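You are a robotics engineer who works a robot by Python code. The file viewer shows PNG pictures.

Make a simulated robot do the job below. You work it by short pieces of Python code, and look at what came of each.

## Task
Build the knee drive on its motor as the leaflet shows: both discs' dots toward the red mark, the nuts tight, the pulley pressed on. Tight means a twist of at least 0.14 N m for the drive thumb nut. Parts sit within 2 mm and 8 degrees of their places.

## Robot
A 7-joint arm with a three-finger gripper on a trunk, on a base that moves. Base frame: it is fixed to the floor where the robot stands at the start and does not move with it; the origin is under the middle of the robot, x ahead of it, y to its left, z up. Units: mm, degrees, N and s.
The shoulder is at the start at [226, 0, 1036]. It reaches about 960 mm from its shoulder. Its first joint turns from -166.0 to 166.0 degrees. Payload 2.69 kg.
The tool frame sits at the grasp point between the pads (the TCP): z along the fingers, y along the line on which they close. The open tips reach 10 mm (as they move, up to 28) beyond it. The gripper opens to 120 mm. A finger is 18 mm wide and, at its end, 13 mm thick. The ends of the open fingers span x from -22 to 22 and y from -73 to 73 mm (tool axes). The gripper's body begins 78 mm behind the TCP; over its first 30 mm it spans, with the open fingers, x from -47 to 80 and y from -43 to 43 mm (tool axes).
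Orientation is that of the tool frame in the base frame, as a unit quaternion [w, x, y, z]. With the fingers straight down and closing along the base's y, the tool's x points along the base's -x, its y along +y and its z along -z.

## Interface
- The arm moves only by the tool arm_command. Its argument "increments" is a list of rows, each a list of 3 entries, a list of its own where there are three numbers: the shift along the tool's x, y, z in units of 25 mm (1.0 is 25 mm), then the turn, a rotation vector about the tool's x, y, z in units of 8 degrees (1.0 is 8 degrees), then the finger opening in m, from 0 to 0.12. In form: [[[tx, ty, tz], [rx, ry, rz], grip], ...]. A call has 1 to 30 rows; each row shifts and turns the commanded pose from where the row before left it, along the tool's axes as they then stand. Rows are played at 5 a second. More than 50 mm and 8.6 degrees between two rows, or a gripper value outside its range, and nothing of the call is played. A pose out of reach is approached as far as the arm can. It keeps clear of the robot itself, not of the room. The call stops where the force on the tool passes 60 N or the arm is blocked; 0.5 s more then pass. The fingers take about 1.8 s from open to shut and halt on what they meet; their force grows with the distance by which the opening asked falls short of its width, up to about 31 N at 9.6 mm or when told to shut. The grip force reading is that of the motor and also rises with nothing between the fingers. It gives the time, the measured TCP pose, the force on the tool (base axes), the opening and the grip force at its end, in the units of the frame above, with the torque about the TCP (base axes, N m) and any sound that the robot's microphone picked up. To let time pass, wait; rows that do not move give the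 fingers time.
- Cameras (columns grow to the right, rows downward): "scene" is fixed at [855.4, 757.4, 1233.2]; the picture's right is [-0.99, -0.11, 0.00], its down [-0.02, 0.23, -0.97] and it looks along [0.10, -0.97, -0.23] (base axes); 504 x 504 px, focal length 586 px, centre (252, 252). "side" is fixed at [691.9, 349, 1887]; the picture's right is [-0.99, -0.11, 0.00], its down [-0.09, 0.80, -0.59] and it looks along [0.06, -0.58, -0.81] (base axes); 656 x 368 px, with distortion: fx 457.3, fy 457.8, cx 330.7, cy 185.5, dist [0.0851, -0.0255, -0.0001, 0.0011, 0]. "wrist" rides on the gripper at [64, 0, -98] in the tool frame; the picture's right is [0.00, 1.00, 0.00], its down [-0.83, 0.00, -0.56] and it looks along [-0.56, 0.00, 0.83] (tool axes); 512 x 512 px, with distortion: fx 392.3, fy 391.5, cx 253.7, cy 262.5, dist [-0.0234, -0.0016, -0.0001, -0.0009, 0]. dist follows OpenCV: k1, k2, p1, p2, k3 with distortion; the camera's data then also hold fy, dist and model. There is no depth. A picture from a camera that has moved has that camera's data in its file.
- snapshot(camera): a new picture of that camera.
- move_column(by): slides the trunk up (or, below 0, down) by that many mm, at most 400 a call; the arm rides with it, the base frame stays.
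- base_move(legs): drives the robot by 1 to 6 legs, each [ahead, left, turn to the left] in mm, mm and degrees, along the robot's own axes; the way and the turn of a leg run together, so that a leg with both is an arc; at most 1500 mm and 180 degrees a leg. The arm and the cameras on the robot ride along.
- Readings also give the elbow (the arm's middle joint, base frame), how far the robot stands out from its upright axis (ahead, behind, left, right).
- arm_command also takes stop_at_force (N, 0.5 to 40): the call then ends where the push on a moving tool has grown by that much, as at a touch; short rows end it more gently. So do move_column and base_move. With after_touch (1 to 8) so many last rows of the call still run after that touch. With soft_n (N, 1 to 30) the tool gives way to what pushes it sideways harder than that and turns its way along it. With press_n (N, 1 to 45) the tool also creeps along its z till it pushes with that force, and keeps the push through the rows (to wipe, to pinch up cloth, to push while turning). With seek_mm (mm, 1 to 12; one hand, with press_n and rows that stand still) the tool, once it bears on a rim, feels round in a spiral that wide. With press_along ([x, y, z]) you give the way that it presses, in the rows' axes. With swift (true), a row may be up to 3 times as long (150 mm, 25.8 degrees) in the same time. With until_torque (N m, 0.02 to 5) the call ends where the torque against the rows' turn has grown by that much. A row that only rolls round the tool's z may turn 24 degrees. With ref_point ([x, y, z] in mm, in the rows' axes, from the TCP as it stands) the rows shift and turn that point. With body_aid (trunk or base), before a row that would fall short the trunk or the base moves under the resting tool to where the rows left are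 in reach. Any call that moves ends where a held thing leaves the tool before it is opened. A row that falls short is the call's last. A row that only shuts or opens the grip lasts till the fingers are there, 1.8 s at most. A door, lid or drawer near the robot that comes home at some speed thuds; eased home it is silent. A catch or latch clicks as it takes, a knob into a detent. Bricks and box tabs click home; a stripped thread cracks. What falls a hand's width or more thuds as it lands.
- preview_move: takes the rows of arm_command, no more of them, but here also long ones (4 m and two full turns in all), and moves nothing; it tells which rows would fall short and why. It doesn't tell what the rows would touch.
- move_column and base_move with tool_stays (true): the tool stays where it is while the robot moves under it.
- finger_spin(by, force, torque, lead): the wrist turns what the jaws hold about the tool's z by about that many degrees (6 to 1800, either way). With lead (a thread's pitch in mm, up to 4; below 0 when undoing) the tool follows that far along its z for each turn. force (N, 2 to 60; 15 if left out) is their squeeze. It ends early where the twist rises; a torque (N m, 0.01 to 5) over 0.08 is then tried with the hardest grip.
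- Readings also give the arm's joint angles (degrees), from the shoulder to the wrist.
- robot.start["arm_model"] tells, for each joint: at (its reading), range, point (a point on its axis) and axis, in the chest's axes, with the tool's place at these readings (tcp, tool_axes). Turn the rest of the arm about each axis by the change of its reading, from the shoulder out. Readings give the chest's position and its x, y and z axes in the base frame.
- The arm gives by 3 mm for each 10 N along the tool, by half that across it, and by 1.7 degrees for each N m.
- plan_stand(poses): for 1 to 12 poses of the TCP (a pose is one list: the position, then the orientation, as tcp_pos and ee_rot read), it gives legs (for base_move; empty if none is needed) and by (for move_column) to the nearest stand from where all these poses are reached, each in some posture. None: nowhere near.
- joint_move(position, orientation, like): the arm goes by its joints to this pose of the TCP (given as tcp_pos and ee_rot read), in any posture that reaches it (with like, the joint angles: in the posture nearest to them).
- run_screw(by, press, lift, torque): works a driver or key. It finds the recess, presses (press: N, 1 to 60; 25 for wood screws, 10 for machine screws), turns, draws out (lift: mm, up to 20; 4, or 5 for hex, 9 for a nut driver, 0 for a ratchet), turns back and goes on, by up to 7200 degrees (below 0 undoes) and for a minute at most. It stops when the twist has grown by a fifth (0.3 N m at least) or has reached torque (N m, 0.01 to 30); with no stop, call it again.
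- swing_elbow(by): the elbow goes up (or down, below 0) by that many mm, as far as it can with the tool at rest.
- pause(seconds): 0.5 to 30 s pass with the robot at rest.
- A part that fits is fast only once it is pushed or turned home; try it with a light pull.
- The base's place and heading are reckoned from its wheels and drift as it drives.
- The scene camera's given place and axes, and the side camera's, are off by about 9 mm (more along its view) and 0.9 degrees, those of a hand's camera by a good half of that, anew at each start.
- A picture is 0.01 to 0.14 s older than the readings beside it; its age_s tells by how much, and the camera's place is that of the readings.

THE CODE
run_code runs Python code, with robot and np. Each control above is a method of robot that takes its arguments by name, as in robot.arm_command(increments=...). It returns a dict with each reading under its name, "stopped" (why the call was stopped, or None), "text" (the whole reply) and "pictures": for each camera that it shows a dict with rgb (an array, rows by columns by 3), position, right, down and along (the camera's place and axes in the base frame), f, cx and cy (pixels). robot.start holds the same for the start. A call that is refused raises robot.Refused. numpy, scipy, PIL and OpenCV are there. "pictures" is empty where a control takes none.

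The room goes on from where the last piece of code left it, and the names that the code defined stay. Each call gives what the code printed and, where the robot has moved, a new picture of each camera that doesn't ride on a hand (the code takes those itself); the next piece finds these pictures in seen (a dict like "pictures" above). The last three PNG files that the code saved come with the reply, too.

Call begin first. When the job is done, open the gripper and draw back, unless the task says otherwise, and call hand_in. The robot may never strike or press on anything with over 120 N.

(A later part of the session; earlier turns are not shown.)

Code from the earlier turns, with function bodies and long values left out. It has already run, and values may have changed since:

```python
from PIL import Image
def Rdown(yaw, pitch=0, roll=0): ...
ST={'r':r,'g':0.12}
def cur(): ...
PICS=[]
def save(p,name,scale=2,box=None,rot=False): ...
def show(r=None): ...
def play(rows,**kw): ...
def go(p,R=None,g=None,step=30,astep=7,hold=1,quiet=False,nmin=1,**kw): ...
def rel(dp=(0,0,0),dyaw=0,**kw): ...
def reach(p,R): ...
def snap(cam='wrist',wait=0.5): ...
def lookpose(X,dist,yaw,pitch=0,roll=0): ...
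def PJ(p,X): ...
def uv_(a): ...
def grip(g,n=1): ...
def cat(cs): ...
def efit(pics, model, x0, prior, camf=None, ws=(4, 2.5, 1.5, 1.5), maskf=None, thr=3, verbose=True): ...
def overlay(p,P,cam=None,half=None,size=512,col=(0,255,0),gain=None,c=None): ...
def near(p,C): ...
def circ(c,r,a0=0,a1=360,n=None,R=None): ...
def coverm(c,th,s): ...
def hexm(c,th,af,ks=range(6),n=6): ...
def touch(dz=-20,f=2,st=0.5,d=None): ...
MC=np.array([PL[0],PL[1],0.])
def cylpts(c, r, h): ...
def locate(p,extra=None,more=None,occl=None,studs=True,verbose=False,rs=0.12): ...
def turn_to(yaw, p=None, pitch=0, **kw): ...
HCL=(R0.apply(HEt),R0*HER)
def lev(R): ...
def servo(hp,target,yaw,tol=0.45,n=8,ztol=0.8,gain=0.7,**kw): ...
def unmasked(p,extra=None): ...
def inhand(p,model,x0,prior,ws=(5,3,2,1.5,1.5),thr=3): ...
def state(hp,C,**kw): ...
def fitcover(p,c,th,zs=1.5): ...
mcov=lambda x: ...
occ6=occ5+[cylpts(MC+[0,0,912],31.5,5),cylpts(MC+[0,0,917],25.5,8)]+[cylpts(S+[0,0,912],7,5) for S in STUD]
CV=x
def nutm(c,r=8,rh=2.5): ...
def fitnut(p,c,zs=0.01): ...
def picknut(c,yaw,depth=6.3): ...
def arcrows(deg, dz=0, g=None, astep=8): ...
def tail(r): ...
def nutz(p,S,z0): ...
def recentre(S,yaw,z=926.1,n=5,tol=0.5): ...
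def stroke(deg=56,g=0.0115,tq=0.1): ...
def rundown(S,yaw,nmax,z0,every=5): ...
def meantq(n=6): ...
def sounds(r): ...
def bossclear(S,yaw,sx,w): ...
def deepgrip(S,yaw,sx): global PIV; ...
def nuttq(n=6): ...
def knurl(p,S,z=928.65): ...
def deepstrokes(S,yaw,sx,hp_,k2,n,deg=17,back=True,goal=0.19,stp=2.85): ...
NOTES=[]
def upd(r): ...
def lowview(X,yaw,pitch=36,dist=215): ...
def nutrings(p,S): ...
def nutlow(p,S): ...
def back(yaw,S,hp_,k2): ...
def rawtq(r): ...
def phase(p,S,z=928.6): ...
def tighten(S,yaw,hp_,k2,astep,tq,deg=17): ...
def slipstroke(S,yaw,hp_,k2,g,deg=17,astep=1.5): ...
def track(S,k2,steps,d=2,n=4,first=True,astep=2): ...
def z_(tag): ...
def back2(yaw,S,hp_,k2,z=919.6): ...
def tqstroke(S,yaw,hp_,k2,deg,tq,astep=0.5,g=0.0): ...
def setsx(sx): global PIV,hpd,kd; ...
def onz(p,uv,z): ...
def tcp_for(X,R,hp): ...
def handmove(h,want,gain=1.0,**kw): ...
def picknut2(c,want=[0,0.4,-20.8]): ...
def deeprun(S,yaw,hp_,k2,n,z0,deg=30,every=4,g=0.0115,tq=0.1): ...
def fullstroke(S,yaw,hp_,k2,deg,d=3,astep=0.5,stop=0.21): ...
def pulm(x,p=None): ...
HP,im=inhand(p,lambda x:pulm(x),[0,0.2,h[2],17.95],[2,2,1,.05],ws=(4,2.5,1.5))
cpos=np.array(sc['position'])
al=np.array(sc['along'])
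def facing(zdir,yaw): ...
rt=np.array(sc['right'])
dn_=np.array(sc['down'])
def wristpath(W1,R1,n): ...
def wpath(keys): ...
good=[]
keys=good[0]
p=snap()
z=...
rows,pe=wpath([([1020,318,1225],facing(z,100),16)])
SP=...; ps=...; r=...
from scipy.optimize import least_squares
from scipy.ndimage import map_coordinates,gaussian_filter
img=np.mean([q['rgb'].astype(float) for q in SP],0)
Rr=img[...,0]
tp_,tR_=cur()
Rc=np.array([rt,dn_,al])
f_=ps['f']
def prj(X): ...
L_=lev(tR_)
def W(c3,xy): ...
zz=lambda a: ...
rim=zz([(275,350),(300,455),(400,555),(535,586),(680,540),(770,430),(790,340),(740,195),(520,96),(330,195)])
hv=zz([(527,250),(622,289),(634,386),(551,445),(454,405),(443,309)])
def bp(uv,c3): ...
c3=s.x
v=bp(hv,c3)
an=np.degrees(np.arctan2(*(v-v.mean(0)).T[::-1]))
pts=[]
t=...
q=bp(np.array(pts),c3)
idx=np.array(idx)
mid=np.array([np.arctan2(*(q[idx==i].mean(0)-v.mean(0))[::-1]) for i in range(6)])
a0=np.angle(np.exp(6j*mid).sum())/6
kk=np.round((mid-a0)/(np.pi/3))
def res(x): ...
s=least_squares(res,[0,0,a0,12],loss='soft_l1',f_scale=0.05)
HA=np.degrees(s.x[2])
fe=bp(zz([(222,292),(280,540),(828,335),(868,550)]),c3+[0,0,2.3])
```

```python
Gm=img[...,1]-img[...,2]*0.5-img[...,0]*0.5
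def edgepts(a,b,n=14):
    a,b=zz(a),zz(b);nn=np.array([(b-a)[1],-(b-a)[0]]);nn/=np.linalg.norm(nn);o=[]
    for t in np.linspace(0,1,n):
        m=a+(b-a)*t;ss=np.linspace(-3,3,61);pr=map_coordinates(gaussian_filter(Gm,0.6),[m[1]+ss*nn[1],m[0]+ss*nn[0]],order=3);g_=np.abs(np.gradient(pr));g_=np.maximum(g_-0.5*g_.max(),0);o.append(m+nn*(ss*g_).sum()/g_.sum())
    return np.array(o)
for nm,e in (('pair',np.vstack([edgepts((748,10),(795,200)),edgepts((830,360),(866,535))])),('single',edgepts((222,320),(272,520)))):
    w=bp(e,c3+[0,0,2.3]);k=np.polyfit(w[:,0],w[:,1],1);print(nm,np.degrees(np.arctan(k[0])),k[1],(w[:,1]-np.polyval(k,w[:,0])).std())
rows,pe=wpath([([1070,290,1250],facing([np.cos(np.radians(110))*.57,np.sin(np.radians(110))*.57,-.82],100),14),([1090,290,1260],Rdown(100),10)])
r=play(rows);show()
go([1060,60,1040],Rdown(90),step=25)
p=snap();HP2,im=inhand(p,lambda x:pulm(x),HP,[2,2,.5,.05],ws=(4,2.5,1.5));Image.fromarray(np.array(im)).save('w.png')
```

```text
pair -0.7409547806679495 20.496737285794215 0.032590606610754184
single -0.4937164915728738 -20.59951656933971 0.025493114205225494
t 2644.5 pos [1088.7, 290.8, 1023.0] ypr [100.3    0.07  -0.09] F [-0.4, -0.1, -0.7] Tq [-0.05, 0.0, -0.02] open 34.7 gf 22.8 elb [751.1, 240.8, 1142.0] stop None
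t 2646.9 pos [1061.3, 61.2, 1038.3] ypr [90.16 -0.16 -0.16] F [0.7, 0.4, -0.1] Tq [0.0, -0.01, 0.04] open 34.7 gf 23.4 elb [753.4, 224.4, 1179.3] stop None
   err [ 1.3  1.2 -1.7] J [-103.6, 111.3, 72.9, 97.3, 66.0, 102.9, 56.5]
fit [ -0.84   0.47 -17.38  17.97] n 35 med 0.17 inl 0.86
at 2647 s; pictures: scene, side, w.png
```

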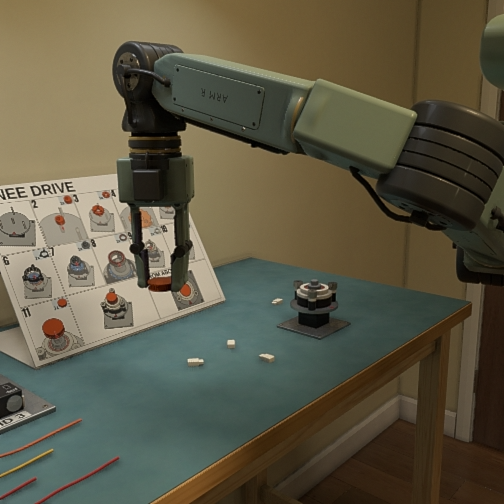

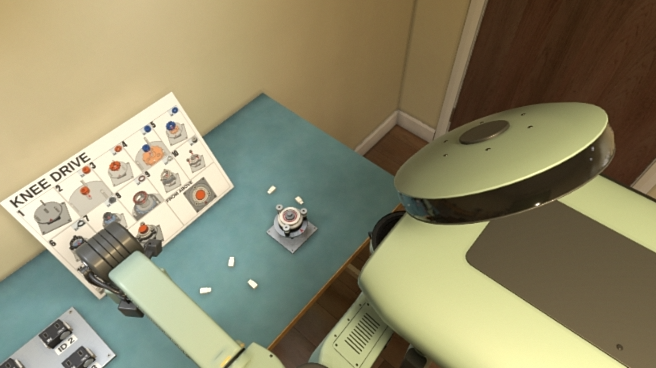

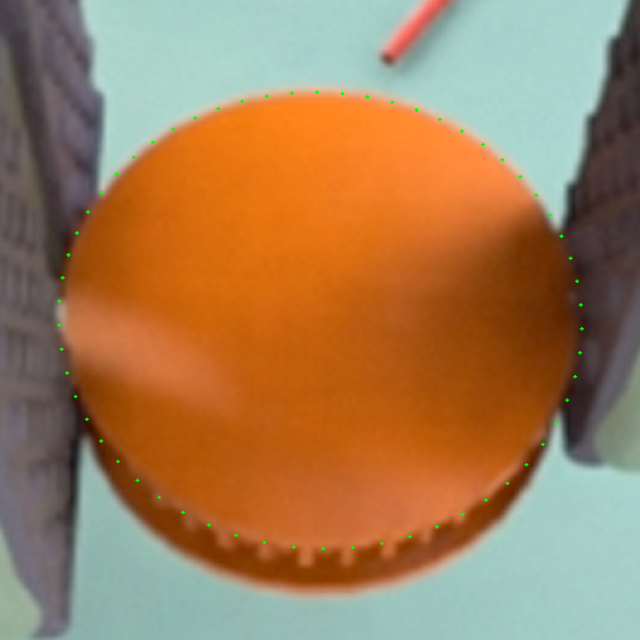

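```python
for dz in (1.5,2.5):
    w=bp(zz([(812,332),(850,552),(785,224),(228,290),(290,540)]),c3+[0,0,dz]);print(dz,w.round(2).tolist(),'gap centre',(w[0,0]+w[2,0])/2,'single centre',(w[3,0]+w[4,0])/2)
def pul2(x):
    c=np.array(x[:3]);return cat([circ(c,x[3],n=90),circ(c-[0,0,x[4]],x[3],125,235,n=40)])
cands=[q for q in PICS[-12:] if 'cmd' in q and q['rgb'].shape[0]==512]
for q in cands:
    if q['tcp'][0][2]<910 or q is p or q['open']<36:
        for pr in ([2,2,.01,.5,2],):
            x=efit([q],lambda x,i:pul2(x),[-0.4,0.5,-17.7,17.95,11.5],pr,camf=lambda x,i:HCL,ws=(6,4,2.5,1.5),maskf=unmasked(q),verbose=False);print(q['id'],q['open'],q['tcp'][0][2],x.round(2))
x=efit([p],lambda x,i:pul2(x),[-0.4,0.5,-17.7,17.95,11.5],[2,2,.01,.5,2],camf=lambda x,i:HCL,ws=(6,4,2.5,1.5),maskf=unmasked(p))
Image.fromarray(np.array(overlay(p,pul2(x)[0],HCL,size=800,gain=0.8))).save('w.png')
```

```text
1.5 [[-3.7, 19.48], [-21.13, 18.88], [4.62, 19.17], [8.47, -19.48], [-10.23, -20.12]] gap centre 0.4618077944143977 single centre -0.8769890880125963
2.5 [[-3.99, 19.57], [-21.51, 18.96], [4.37, 19.26], [8.24, -19.57], [-10.55, -20.22]] gap centre 0.18909125737049592 single centre -1.1561587910494353
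728 47.3 882.6 [ -1.46   0.87 -17.7   17.51   9.15]
729 47.3 879.7 [ -0.22   0.84 -17.7   17.85   9.35]
730 47.3 878.1 [  0.39   0.83 -17.7   18.01   9.45]
731 47.3 880.3 [ -0.21   0.86 -17.7   17.85   9.36]
732 47.3 880.2 [ -0.19   0.87 -17.7   17.86   9.34]
733 34.7 904.3 [ -0.36   0.5  -17.7   17.85   9.39]
734 34.7 1056.1 [ -0.52   0.49 -17.7   18.09   6.68]
739 34.7 1038.6 [ -0.63   0.53 -17.7   18.     7.19]
fit [ -0.63   0.53 -17.7   18.     7.19] n 90 med 0.18 inl 0.89
at 2647 s; pictures: w.png
```

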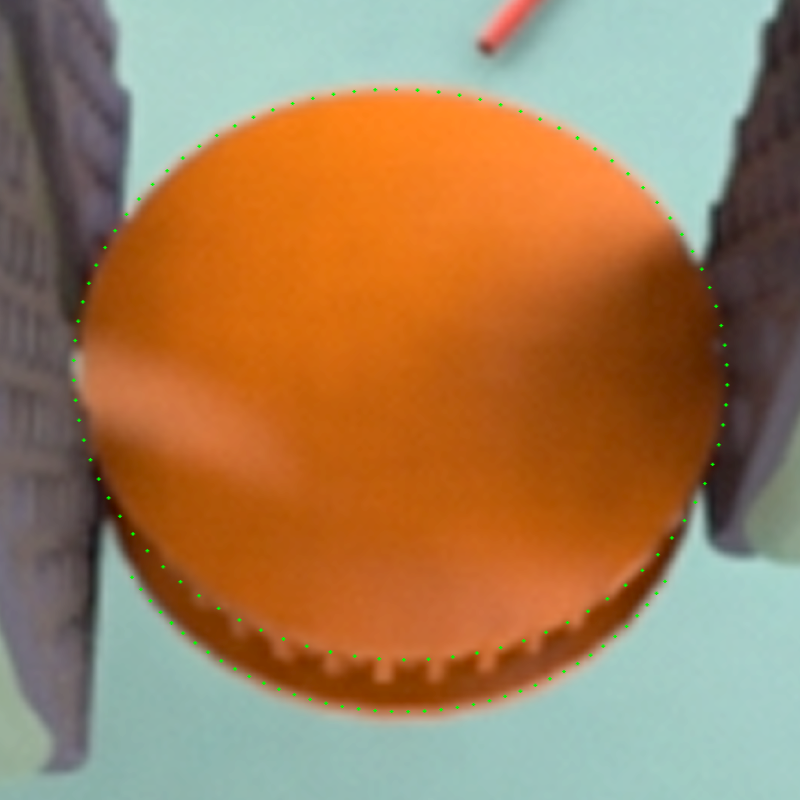

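```python
exP=[cylpts([0,0.5,17],19,13)]
kp=dict(extra=exP,occl=occ6,more=coverm(CV[:3],CV[3],CV[6:]),studs=False)
go([930,-130,1020],Rdown(109),step=25,quiet=True)
HX=[]
for off,zz_ in ((45,990),(32,982)):
    go(np.r_[MC[:2],zz_]+np.r_[uv_(109)[:2],0]*off,Rdown(109),step=12,quiet=True)
    p=snap();tp,tR=locate(p,**kp);HX.append(p)
save(p,'w',1.5)
```

```text
at 2654 s; pictures: scene, side, w.png
```

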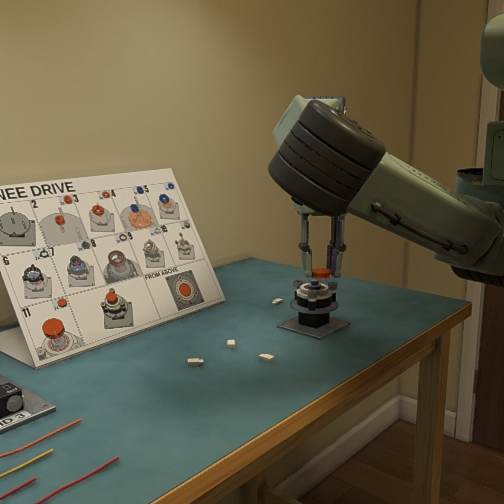

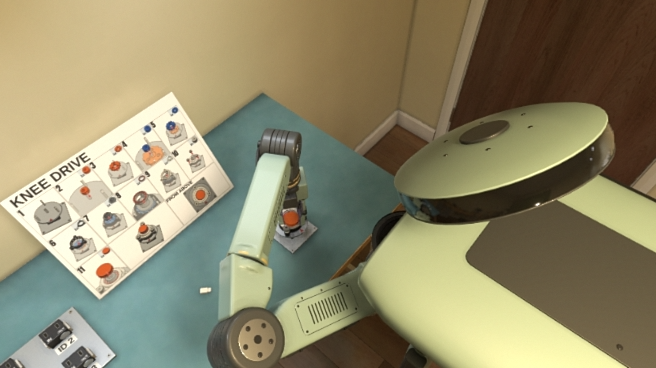

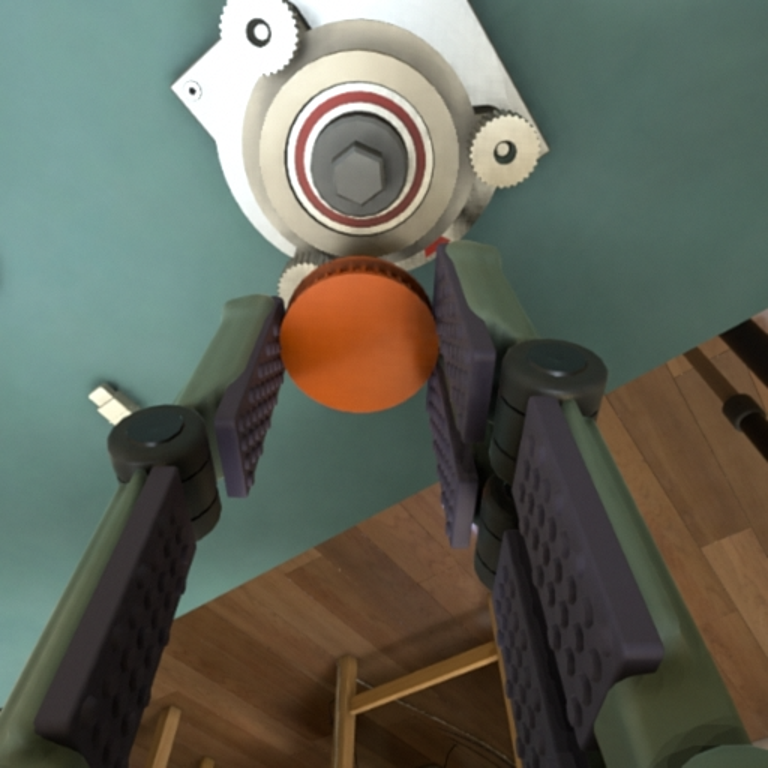

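```python
def hm(x): return cat(hexm([x[0],x[1],937.9],x[2],x[3],n=8))
ims=[];res_=[]
for q in HX:
    x=efit([q],lambda x,i:hm(x),[MC[0]-.3,MC[1]-.2,-34,11.8],[1,1,5,1],ws=(3,2,1.5,1.5),thr=1.0)
    x2=efit([q],lambda x,i:circ([x[0],x[1],929.9],x[2],n=60),[MC[0]-.3,MC[1]-.2,12.1],[1,1,.5],ws=(2,1.5,1.5),thr=1.0)
    print((x[:2]-MC[:2]).round(2),x[2:].round(2),(x2[:2]-MC[:2]).round(2));res_.append(x)
    ims.append(np.array(overlay(q,cat([hm(x),circ([x2[0],x2[1],929.9],x2[2],n=40)])[0],size=700,gain=.7)))
Image.fromarray(np.hstack(ims)).save('w.png')
```

```text
fit [ 870.93 -241.68  -33.66   11.3 ] n 47 med 0.2 inl 0.77
fit [ 870.89 -241.68   12.22] n 60 med 0.24 inl 0.83
[-0.22 -0.61] [-33.66  11.3 ] [-0.26 -0.61]
fit [ 871.08 -241.82  -34.66   11.44] n 48 med 0.08 inl 0.69
fit [ 870.89 -241.56   11.95] n 60 med 0.11 inl 0.9
[-0.07 -0.74] [-34.66  11.44] [-0.26 -0.49]
at 2654 s; pictures: w.png
```

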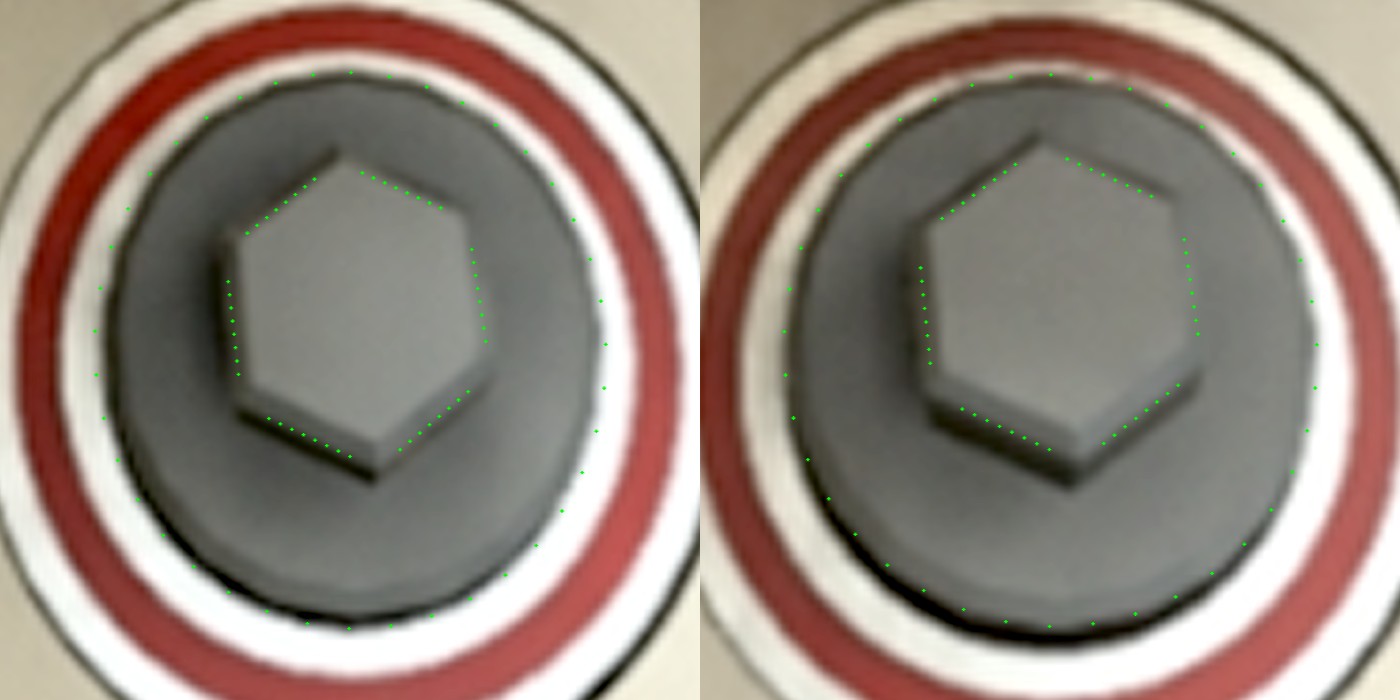

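```python
C=MC+[-0.25,-0.35,0];hp=np.array([-0.1,0.5,-29.3])
go([C[0],C[1],982],quiet=True)
p,tp,tR=servo(hp,C+[0,0,946],109.1,tol=0.9,n=3,**kp)
p,tp,tR=servo(hp,C+[0,0,940.5],109.1,tol=0.45,n=7,gain=0.55,**kp)
Image.fromarray(np.array(overlay(p,p['P'],size=700))).save('w.png')
```

```text
servo e [-1.18  0.62 -6.48] yaw 0.28 tilt [-0.14 -0.09] F [0.0, 0.3, 0.7] cmd-true [-1.3   0.38  0.44]
  servo e [ 0.02  0.31 -0.23] yaw 0.31 tilt [-0.11 -0.07] F [0.0, -0.2, -0.1] cmd-true [-1.2   0.51  0.23]
  servo e [-0.01  0.34 -5.77] yaw 0.31 tilt [-0.11 -0.07] F [0.5, 0.1, 0.3] cmd-true [-1.23  0.54  0.18]
  servo e [ 0.12 -0.6  -0.11] yaw -0.19 tilt [-0.13 -0.09] F [-0.3, 0.5, 0.3] cmd-true [-1.07 -0.02 -0.16]
  servo e [ 0.1  -0.59 -0.12] yaw -0.2 tilt [-0.12 -0.07] F [0.3, -0.3, 0.4] cmd-true [-1.1  -0.19 -0.4 ]
  servo e [ 0.09 -0.61 -0.11] yaw -0.2 tilt [-0.12 -0.07] F [-0.7, -0.3, 0.0] cmd-true [-1.12 -0.35 -0.56]
  servo e [ 0.13 -0.59  0.91] yaw -0.2 tilt [-0.13 -0.08] F [-0.3, -0.7, -0.1] cmd-true [-0.96 -0.4   0.32]
  servo e [ 0.11 -0.59  0.89] yaw -0.2 tilt [-0.13 -0.09] F [0.1, 0.6, -0.4] cmd-true [-0.85 -0.46  0.66]
  servo e [-0.05  0.41 -0.1 ] yaw -0.2 tilt [-0.11 -0.06] F [1.1, -0.7, -0.4] cmd-true [-0.88  0.4   0.24]
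at 2663 s; pictures: scene, side, w.png
```

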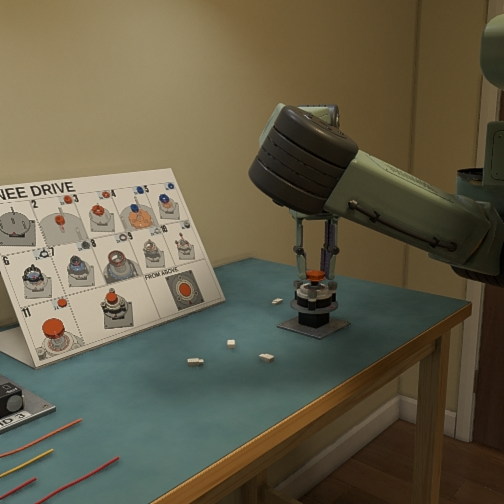

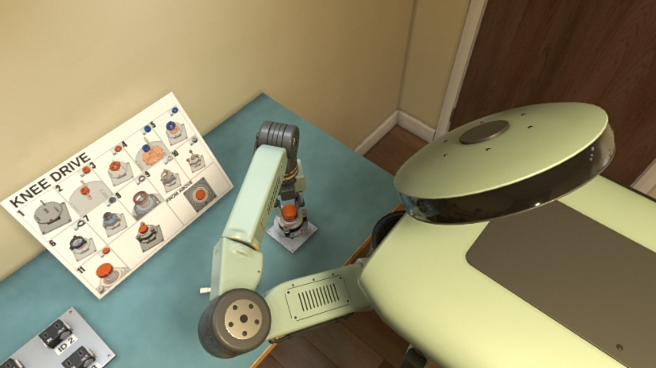

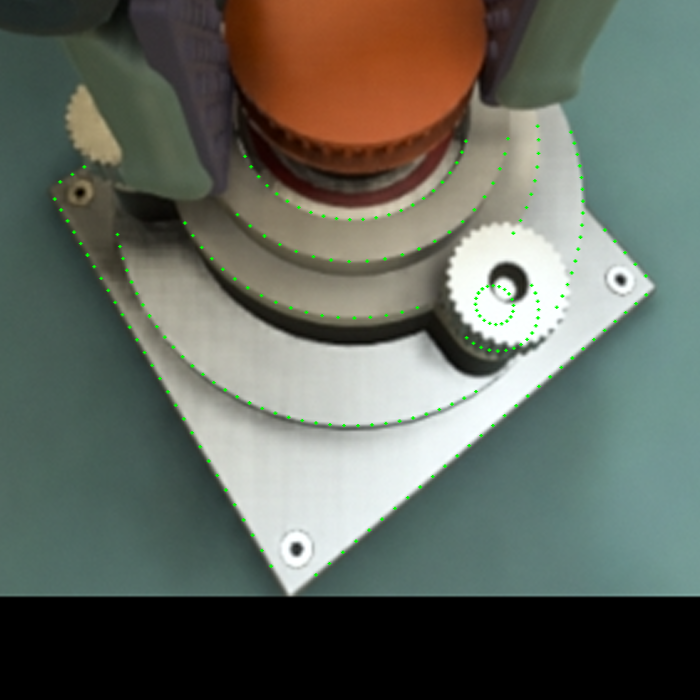

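```python
rel([0,0.15,0],quiet=True)
r=touch(-9,4,0.3);show()
p,q=state(hp,C,**kp)
x,im=inhand(p,lambda x:pulm(x),HP,[2,2,.01,.3],ws=(4,2.5,1.5));save(p,'w',1.5)
```

```text
t 2669.9 pos [871.0, -240.1, 962.0] ypr [109.22  -0.03  -0.16] F [0.0, -0.8, 0.2] Tq [0.02, -0.03, 0.01] open 34.7 gf 23.0 elb [881.9, 120.4, 1171.0] stop None
  at [ -0.33  -0.36 931.78] ypr [109.29  -0.12  -0.07] F [0.2, 0.3, 0.7] cmd-true [-0.31  0.77  0.31]
fit [ -0.23   0.5  -17.81  17.88] n 37 med 0.1 inl 0.89
at 2670 s; pictures: scene, side, w.png
```

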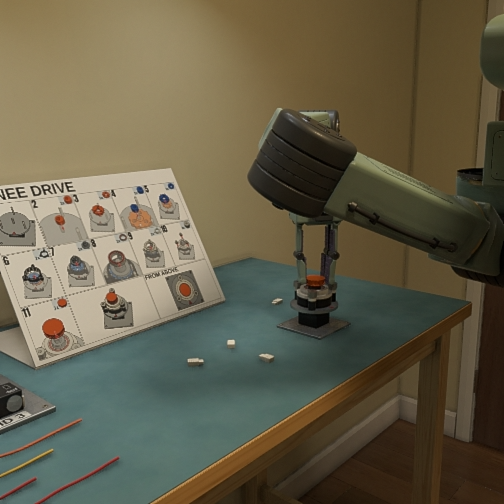

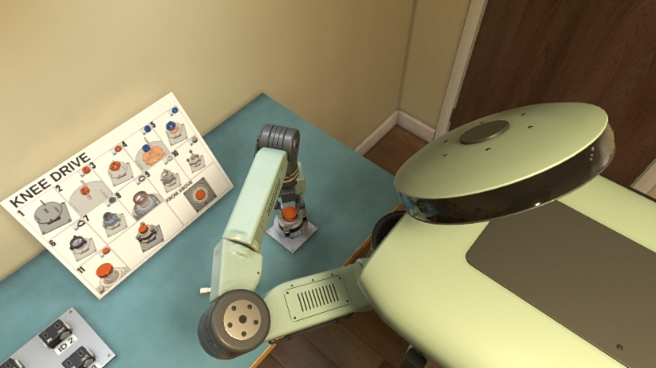

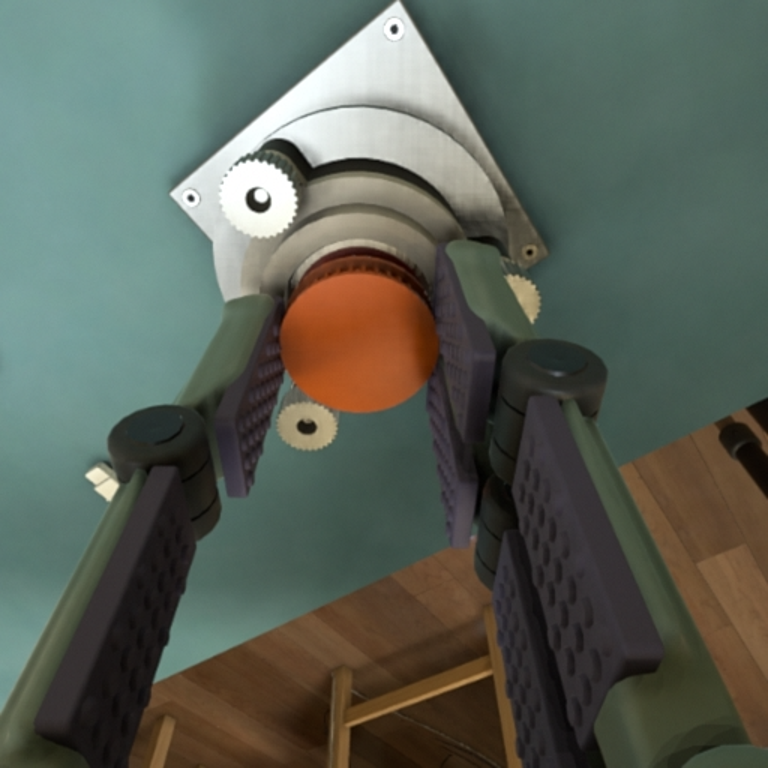

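```python
r=touch(-6,6,0.25);show()
p,q=state(hp,C,**kp)
x,im=inhand(p,lambda x:pulm(x),HP,[2,2,.01,.3],ws=(4,2.5,1.5))
```

```text
NOTE 2675.6 heard: snap
t 2675.6 pos [870.7, -241.4, 959.6] ypr [109.22  -0.03  -0.16] F [0.1, 0.2, -1.1] Tq [0.01, -0.01, 0.0] open 34.7 gf 23.4 elb [879.9, 119.4, 1173.0] stop stopped in row 23: the force on the tool changed by as much as was asked; the commanded pose now lies on the row's line, as far along as the tool got
  at [  0.01  -0.59 930.54] ypr [109.3   -0.09  -0.02] F [1.0, 0.8, -2.6] cmd-true [-0.68  1.01 -0.24]
fit [ -0.23   0.5  -17.81  17.89] n 37 med 0.1 inl 1.0
at 2676 s; pictures: scene, side
```

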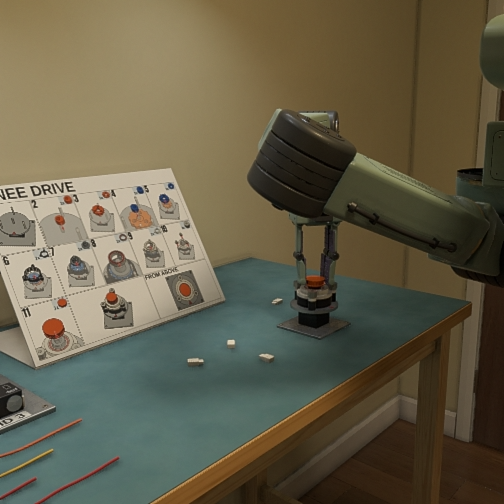

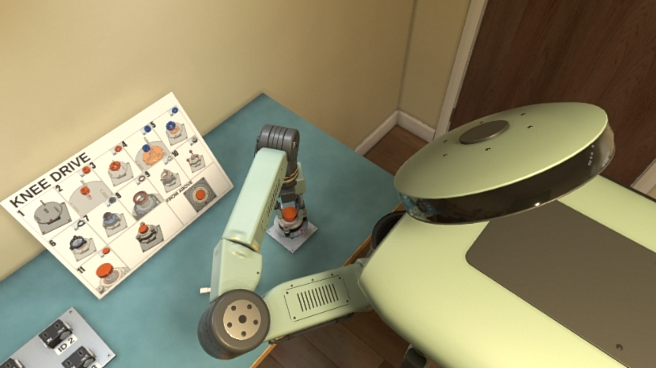

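```python
r=play([[[0,0,0],[0,0,0],ST['g']]]*10,press_n=10);show()
p,q=state(hp,C,**kp)
x,im=inhand(p,lambda x:pulm(x),HP,[2,2,.01,.3],ws=(4,2.5,1.5))
for k in range(8):
    rel([0,0,0.8],quiet=True);r=upd(robot.pause(seconds=0.5));F=r['mean force'] if 'mean force' in r else r['force'];print(F)
    if F[2]<-3.5: break
p,q=state(hp,C,**kp)
x,im=inhand(p,lambda x:pulm(x),HP,[2,2,.01,.3],ws=(4,2.5,1.5))
```

```text
t 2678.3 pos [871.7, -240.6, 957.4] ypr [109.38  -0.05  -0.32] F [2.5, -0.1, 9.6] Tq [0.0, 0.07, 0.0] open 34.7 gf 23.1 elb [884.4, 118.6, 1170.3] stop None
  at [  0.33  -0.61 929.37] ypr [109.35  -0.26  -0.15] F [2.4, 0.8, 9.8] cmd-true [ 0.15  1.08 -1.27]
fit [ -0.14   0.47 -17.81  17.93] n 37 med 0.08 inl 0.97
[-0.28, 0.43, 7.55]
[-0.07, 0.25, 5.21]
[1.73, 2.98, 2.73]
[1.21, 2.6, 2.73]
[0.34, 2.68, 0.38]
[0.21, 0.86, -0.72]
[0.32, 0.62, -0.63]
[-0.35, 0.77, -2.8]
  at [  0.35  -0.75 930.53] ypr [109.32  -0.13  -0.06] F [0.8, 0.3, -3.3] cmd-true [0.31 0.96 1.32]
fit [ -0.13   0.49 -17.81  17.91] n 37 med 0.08 inl 0.97
at 2687 s; pictures: scene, side
```

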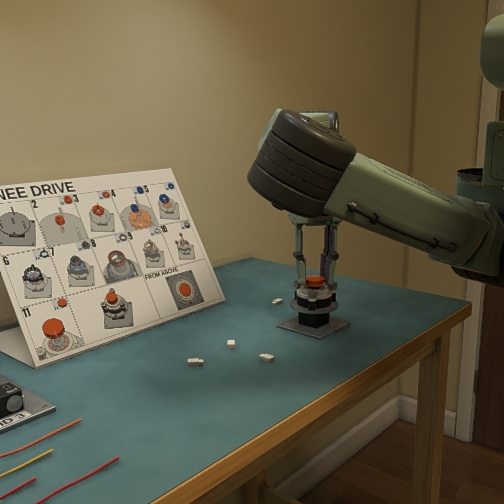

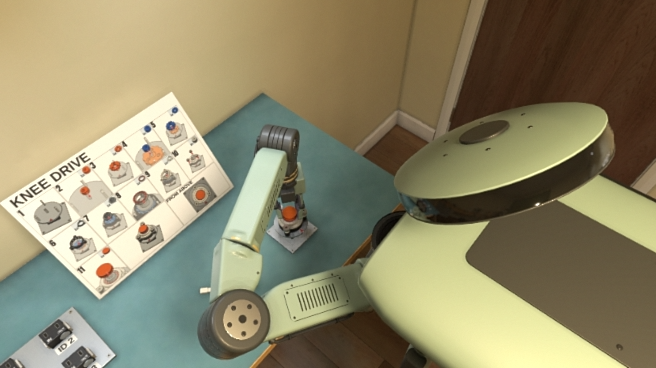

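```python
for k in range(8):
    rel([0,0,-0.7],quiet=True);r=upd(robot.pause(seconds=0.5));F=r['mean force'] if 'mean force' in r else r['force'];print(F)
    if F[2]>2.0: break
grip(0.046,2);grip(0.046,2);show()
r=touch(35,4,1.3);show()
p=snap();kq=dict(occl=occ6+[cylpts([MC[0],MC[1],929.5],19,12)],more=coverm(CV[:3],CV[3],CV[6:]),studs=False);locate(p,**kq);save(p,'t',1.5);LV=[p]
ims=[]
for yaw in (86,205):
    P,R=lookpose(MC+[0,0,925],215,yaw,42);turn_to(yaw,[P[0],P[1],1000],g=0.1,quiet=True)
    t=reach(P,R)
    if 'every row' not in t:
        print(t);P,R=lookpose(MC+[0,0,925],215,yaw,35)
    go(P+[0,0,25],R,quiet=True);go(P,R,step=8,stop_at_force=4);p=snap();locate(p,**kq);LV.append(p)
    go([P[0],P[1],1000],Rdown(yaw),quiet=True)
    uv=PJ(p,np.array([MC+[0,0,918]]))[0].astype(int)
    ims.append(np.array(Image.fromarray(p['rgb']).crop((uv[0]-110,uv[1]-90,uv[0]+110,uv[1]+90)).resize((880,720),Image.BICUBIC).rotate(180)))
Image.fromarray((255*(np.hstack(ims)/255.)**0.75).astype('uint8')).save('w.png')
```

```text
[-0.12, 0.62, -2.92]
[-0.51, 0.36, -2.87]
[0.17, 0.53, -0.06]
[0.28, 0.54, 0.71]
[0.22, -0.42, 0.04]
[1.56, 2.81, 2.82]
!! resync [-1.01 -1.86  5.97]
t 2696.3 pos [870.5, -241.8, 961.8] ypr [109.38   0.16  -0.03] F [0.3, -0.9, -0.4] Tq [0.01, 0.01, -0.03] open 45.7 gf 0.1 elb [883.9, 118.0, 1174.8] stop None
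t 2702.1 pos [869.8, -241.4, 993.3] ypr [109.38   0.16  -0.03] F [0.2, -0.2, 1.2] Tq [0.02, 0.0, 0.0] open 45.7 gf 0.1 elb [877.3, 117.8, 1184.5] stop None
Traceback (most recent call last):
  File "code173", line 9, in <module>
    P,R=lookpose(MC+[0,0,925],215,yaw,42);turn_to(yaw,[P[0],P[1],1000],g=0.1,quiet=True)
                                          ~~~~~~~^^^^^^^^^^^^^^^^^^^^^^^^^^^^^^^^^^^^^^^
  File "code32", line 12, in turn_to
    for k in range(1,n+1): r=go(p0+(p-p0)*k/n,Rdown(y0+(yaw-y0)*k/n,pitch),quiet=k<n,**kw)
                             ~~^^^^^^^^^^^^^^^^^^^^^^^^^^^^^^^^^^^^^^^^^^^^^^^^^^^^^^^^^^^
TypeError: go() got multiple values for keyword argument 'quiet'
at 2703 s; pictures: scene, side, t.png
```

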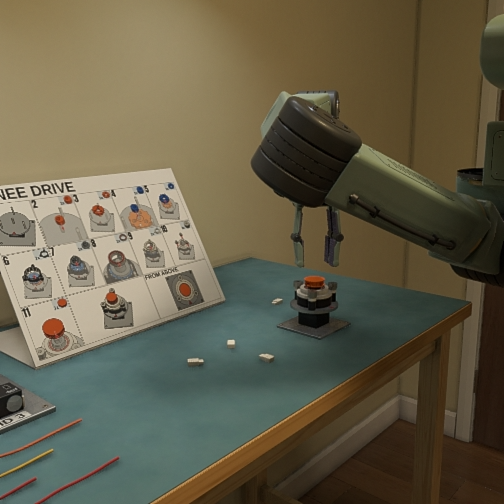

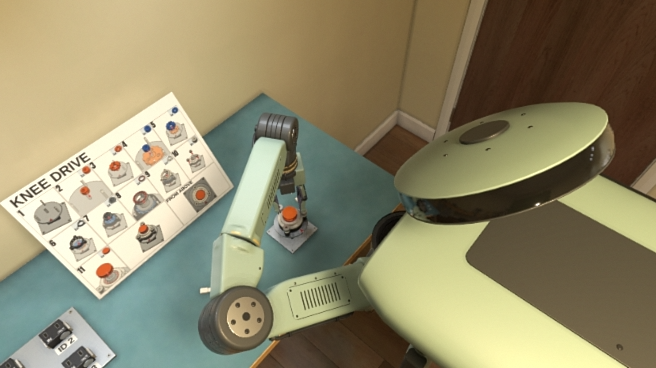

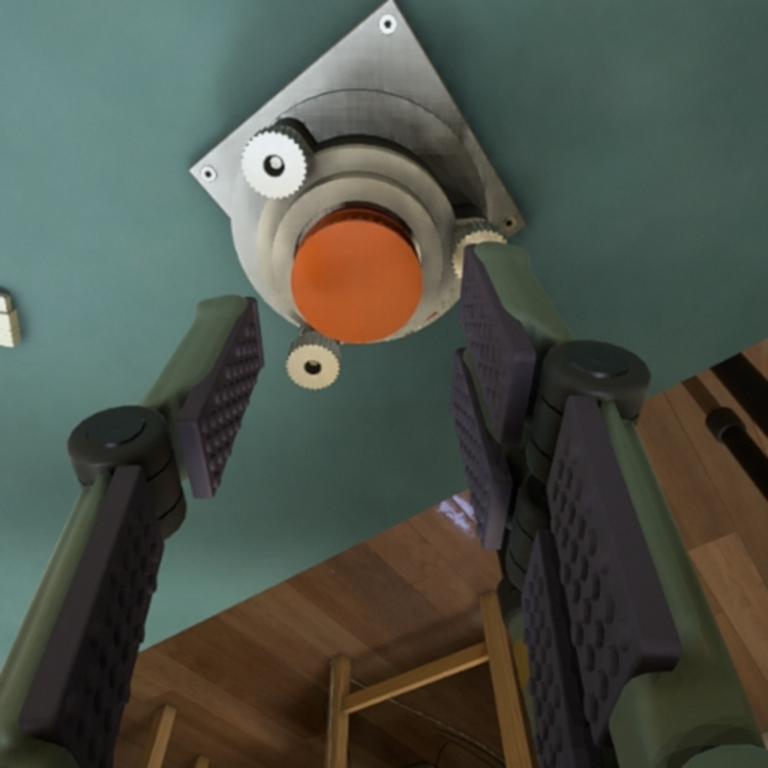

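```python
ims=[]
for yaw in (146,205):
    P,R=lookpose(MC+[0,0,925],215,yaw,42);turn_to(yaw,[P[0],P[1],1005],g=0.1)
    t=reach(P,R)
    if 'every row' not in t:
        print(t);P,R=lookpose(MC+[0,0,925],215,yaw,35)
    go(P+[0,0,25],R,quiet=True);go(P,R,step=8,stop_at_force=4);p=snap();locate(p,**kq);LV.append(p)
    go([P[0],P[1],1005],Rdown(yaw),quiet=True)
    uv=PJ(p,np.array([MC+[0,0,918]]))[0].astype(int)
    ims.append(np.array(Image.fromarray(p['rgb']).crop((uv[0]-110,uv[1]-90,uv[0]+110,uv[1]+90)).resize((880,720),Image.BICUBIC).rotate(180)))
Image.fromarray((255*(np.hstack(ims)/255.)**0.75).astype('uint8')).save('w.png')
def pm(x,i):
    a=near(LV[i],MC);c=MC+[x[0],x[1],0]
    return cat([circ(c+[0,0,x[2]],x[3],n=60),circ(c+[0,0,x[4]],x[3],a-70,a+70,n=30)]) if i else circ(c+[0,0,x[2]],x[3],n=60)
x=efit(LV,pm,[-.2,-.4,940.3,18,930],[1,1,2,.4,2],ws=(4,2.5,1.5,1.5));print(x)
Image.fromarray(np.hstack([np.array(overlay(LV[i],pm(x,i)[0],size=600,gain=.7)) for i in range(len(LV))])).save('o.png')
```

```text
t 2704.3 pos [950.1, -294.4, 1001.9] ypr [145.81   0.22   0.07] F [0.9, 0.8, -1.1] Tq [-0.02, 0.0, 0.04] open 100.4 gf 0.1 elb [908.5, 63.1, 1185.7] stop None
   err [-0.02 -0.06 -3.1 ] J [-63.9, 113.0, 73.2, 113.5, 61.9, 95.2, -53.6]
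t 2707.5 pos [951.0, -294.3, 946.2] ypr [146.15  41.71  -0.3 ] F [0.1, -0.3, -0.1] Tq [0.04, 0.01, -0.01] open 100.4 gf 0.0 elb [944.4, -51.0, 1165.2] stop None
   err [ 0.88  0.04 -1.58] J [-43.7, 111.4, 100.7, 87.2, 40.7, 113.4, -42.8]
t 2712.0 pos [958.3, -202.4, 1001.8] ypr [-154.71    0.41    0.26] F [0.7, -0.6, -0.7] Tq [0.0, -0.03, -0.02] open 100.4 gf 0.0 elb [854.7, 140.2, 1185.5] stop None
   err [ 0.82 -1.58 -3.2 ] J [-80.6, 112.3, 69.4, 119.5, 60.1, 95.3, -103.3]
!! resync [ 0.12  3.92 -3.58]
t 2715.1 pos [957.6, -196.9, 944.2] ypr [-155.03   42.21    0.39] F [0.0, -0.1, -0.1] Tq [-0.01, 0.03, -0.01] open 100.4 gf 0.1 elb [884.6, 154.2, 1060.8] stop None
   err [ 0.12  3.92 -3.58] J [-78.5, 92.7, 80.1, 103.0, 42.3, 100.7, -91.3]
fit [ -0.13  -0.48 939.82  18.01 929.8 ] n 240 med 0.16 inl 0.95
[ -0.13  -0.48 939.82  18.01 929.8 ]
at 2718 s; pictures: scene, side, w.png, o.png
```

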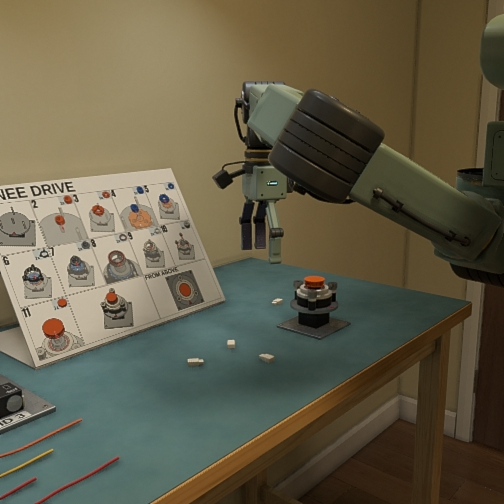

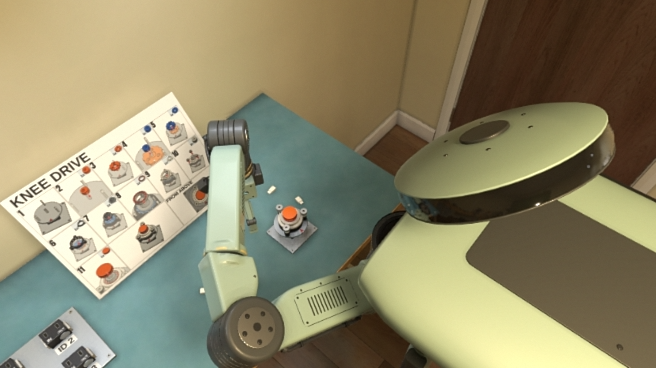

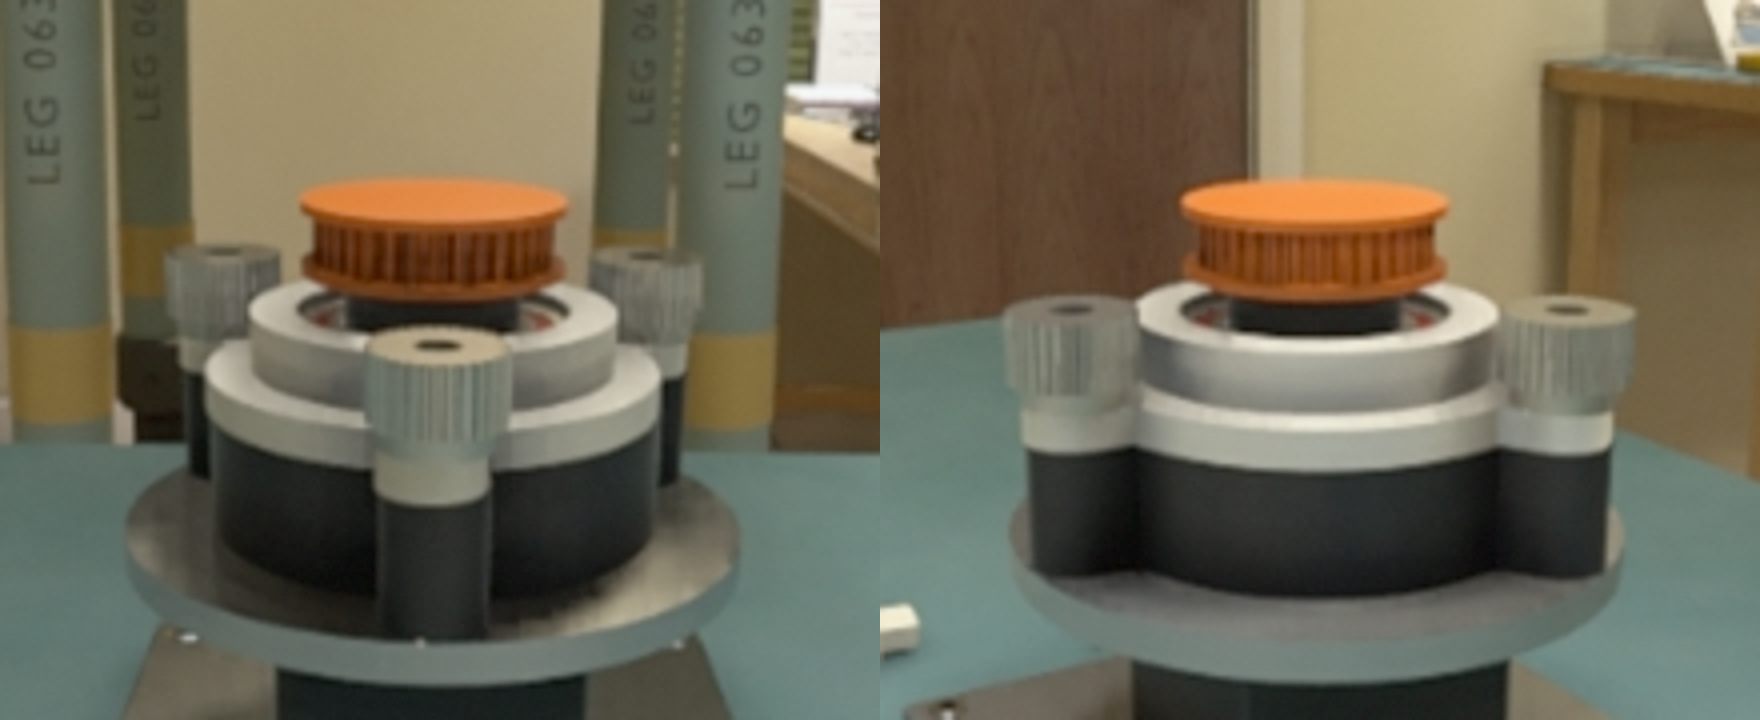

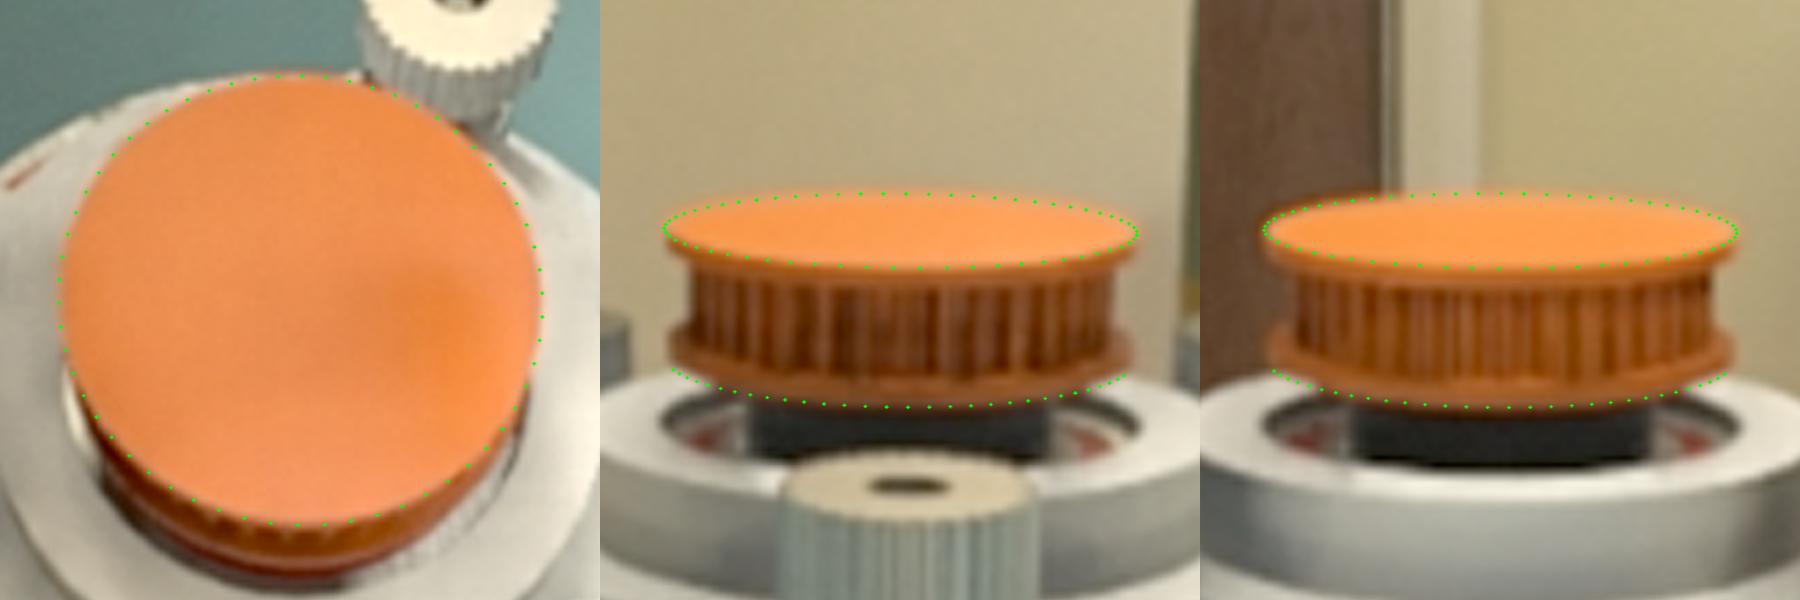

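```python
turn_to(110,[960,-120,1120],g=0.12)
upd(robot.pause(seconds=2))
a=robot.start['pictures'];s1=snap('scene');s2=snap('side')
c1=lambda im:np.array(Image.fromarray(im).crop((0,230,504,504)).resize((1008,548),Image.BICUBIC))
Image.fromarray(np.vstack([c1(a['scene']['rgb']),c1(s1['rgb'])])).save('w.png')
print(NOTES)
```

```text
t 2720.8 pos [960.7, -121.6, 1120.3] ypr [109.38  -0.     0.  ] F [-0.5, -0.8, -0.1] Tq [0.0, -0.03, -0.02] open 120.5 gf 0.1 elb [826.0, 169.1, 1193.1] stop None
   err [ 0.7 -1.6  0.3] J [-86.9, 111.9, 53.3, 108.5, 54.5, 114.2, 0.3]
[(1726.1, 'out of reach, approached as far as the arm can: row 1'), (2604.2, 'out of reach, approached as far as the arm can: row 18 (row 18: joint 6, 7 at its end (1 is at the shoulder); short by 14.0 mm and 7.0 degrees)'), (2606.2, 'out of reach, approached as far as the arm can: row 3 (row 3: joint 6, 7 at its end (1 is at the shoulder); short by 11.0 mm and 0.0 degrees)'), (2609.4, 'out of reach, approached as far as the arm can: row 1'), (2675.6, 'heard: snap')]
at 2724 s; pictures: scene, side, w.png
```

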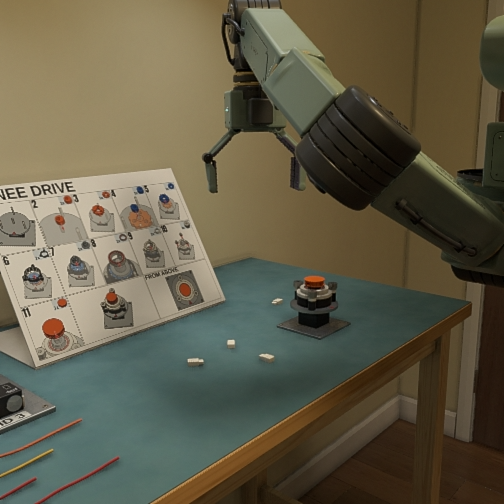

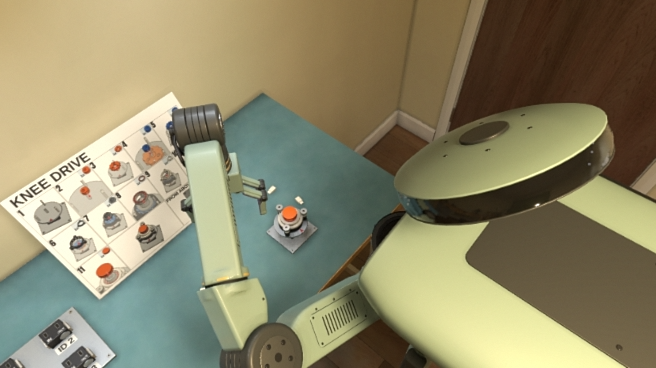

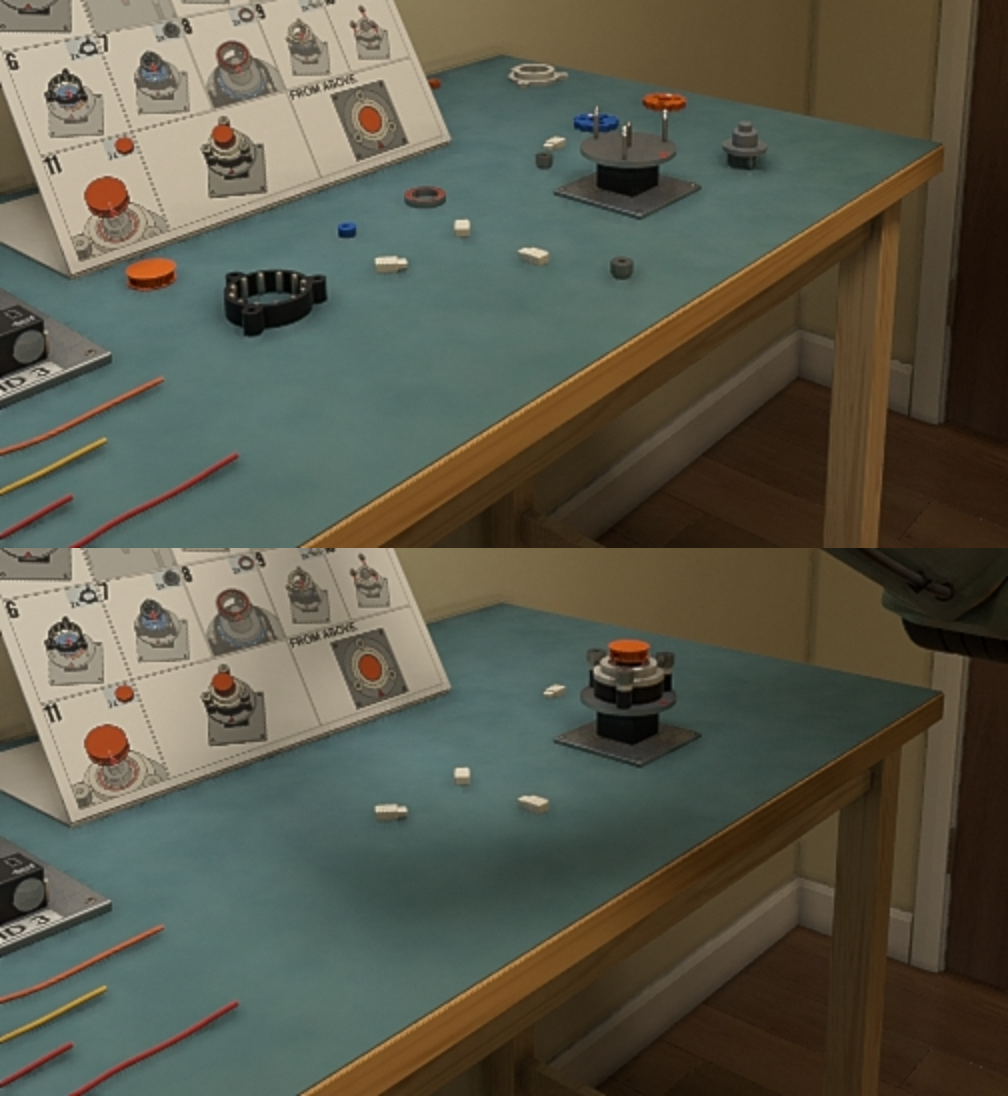

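Request:
hand_in()

```text
Handed in.
```

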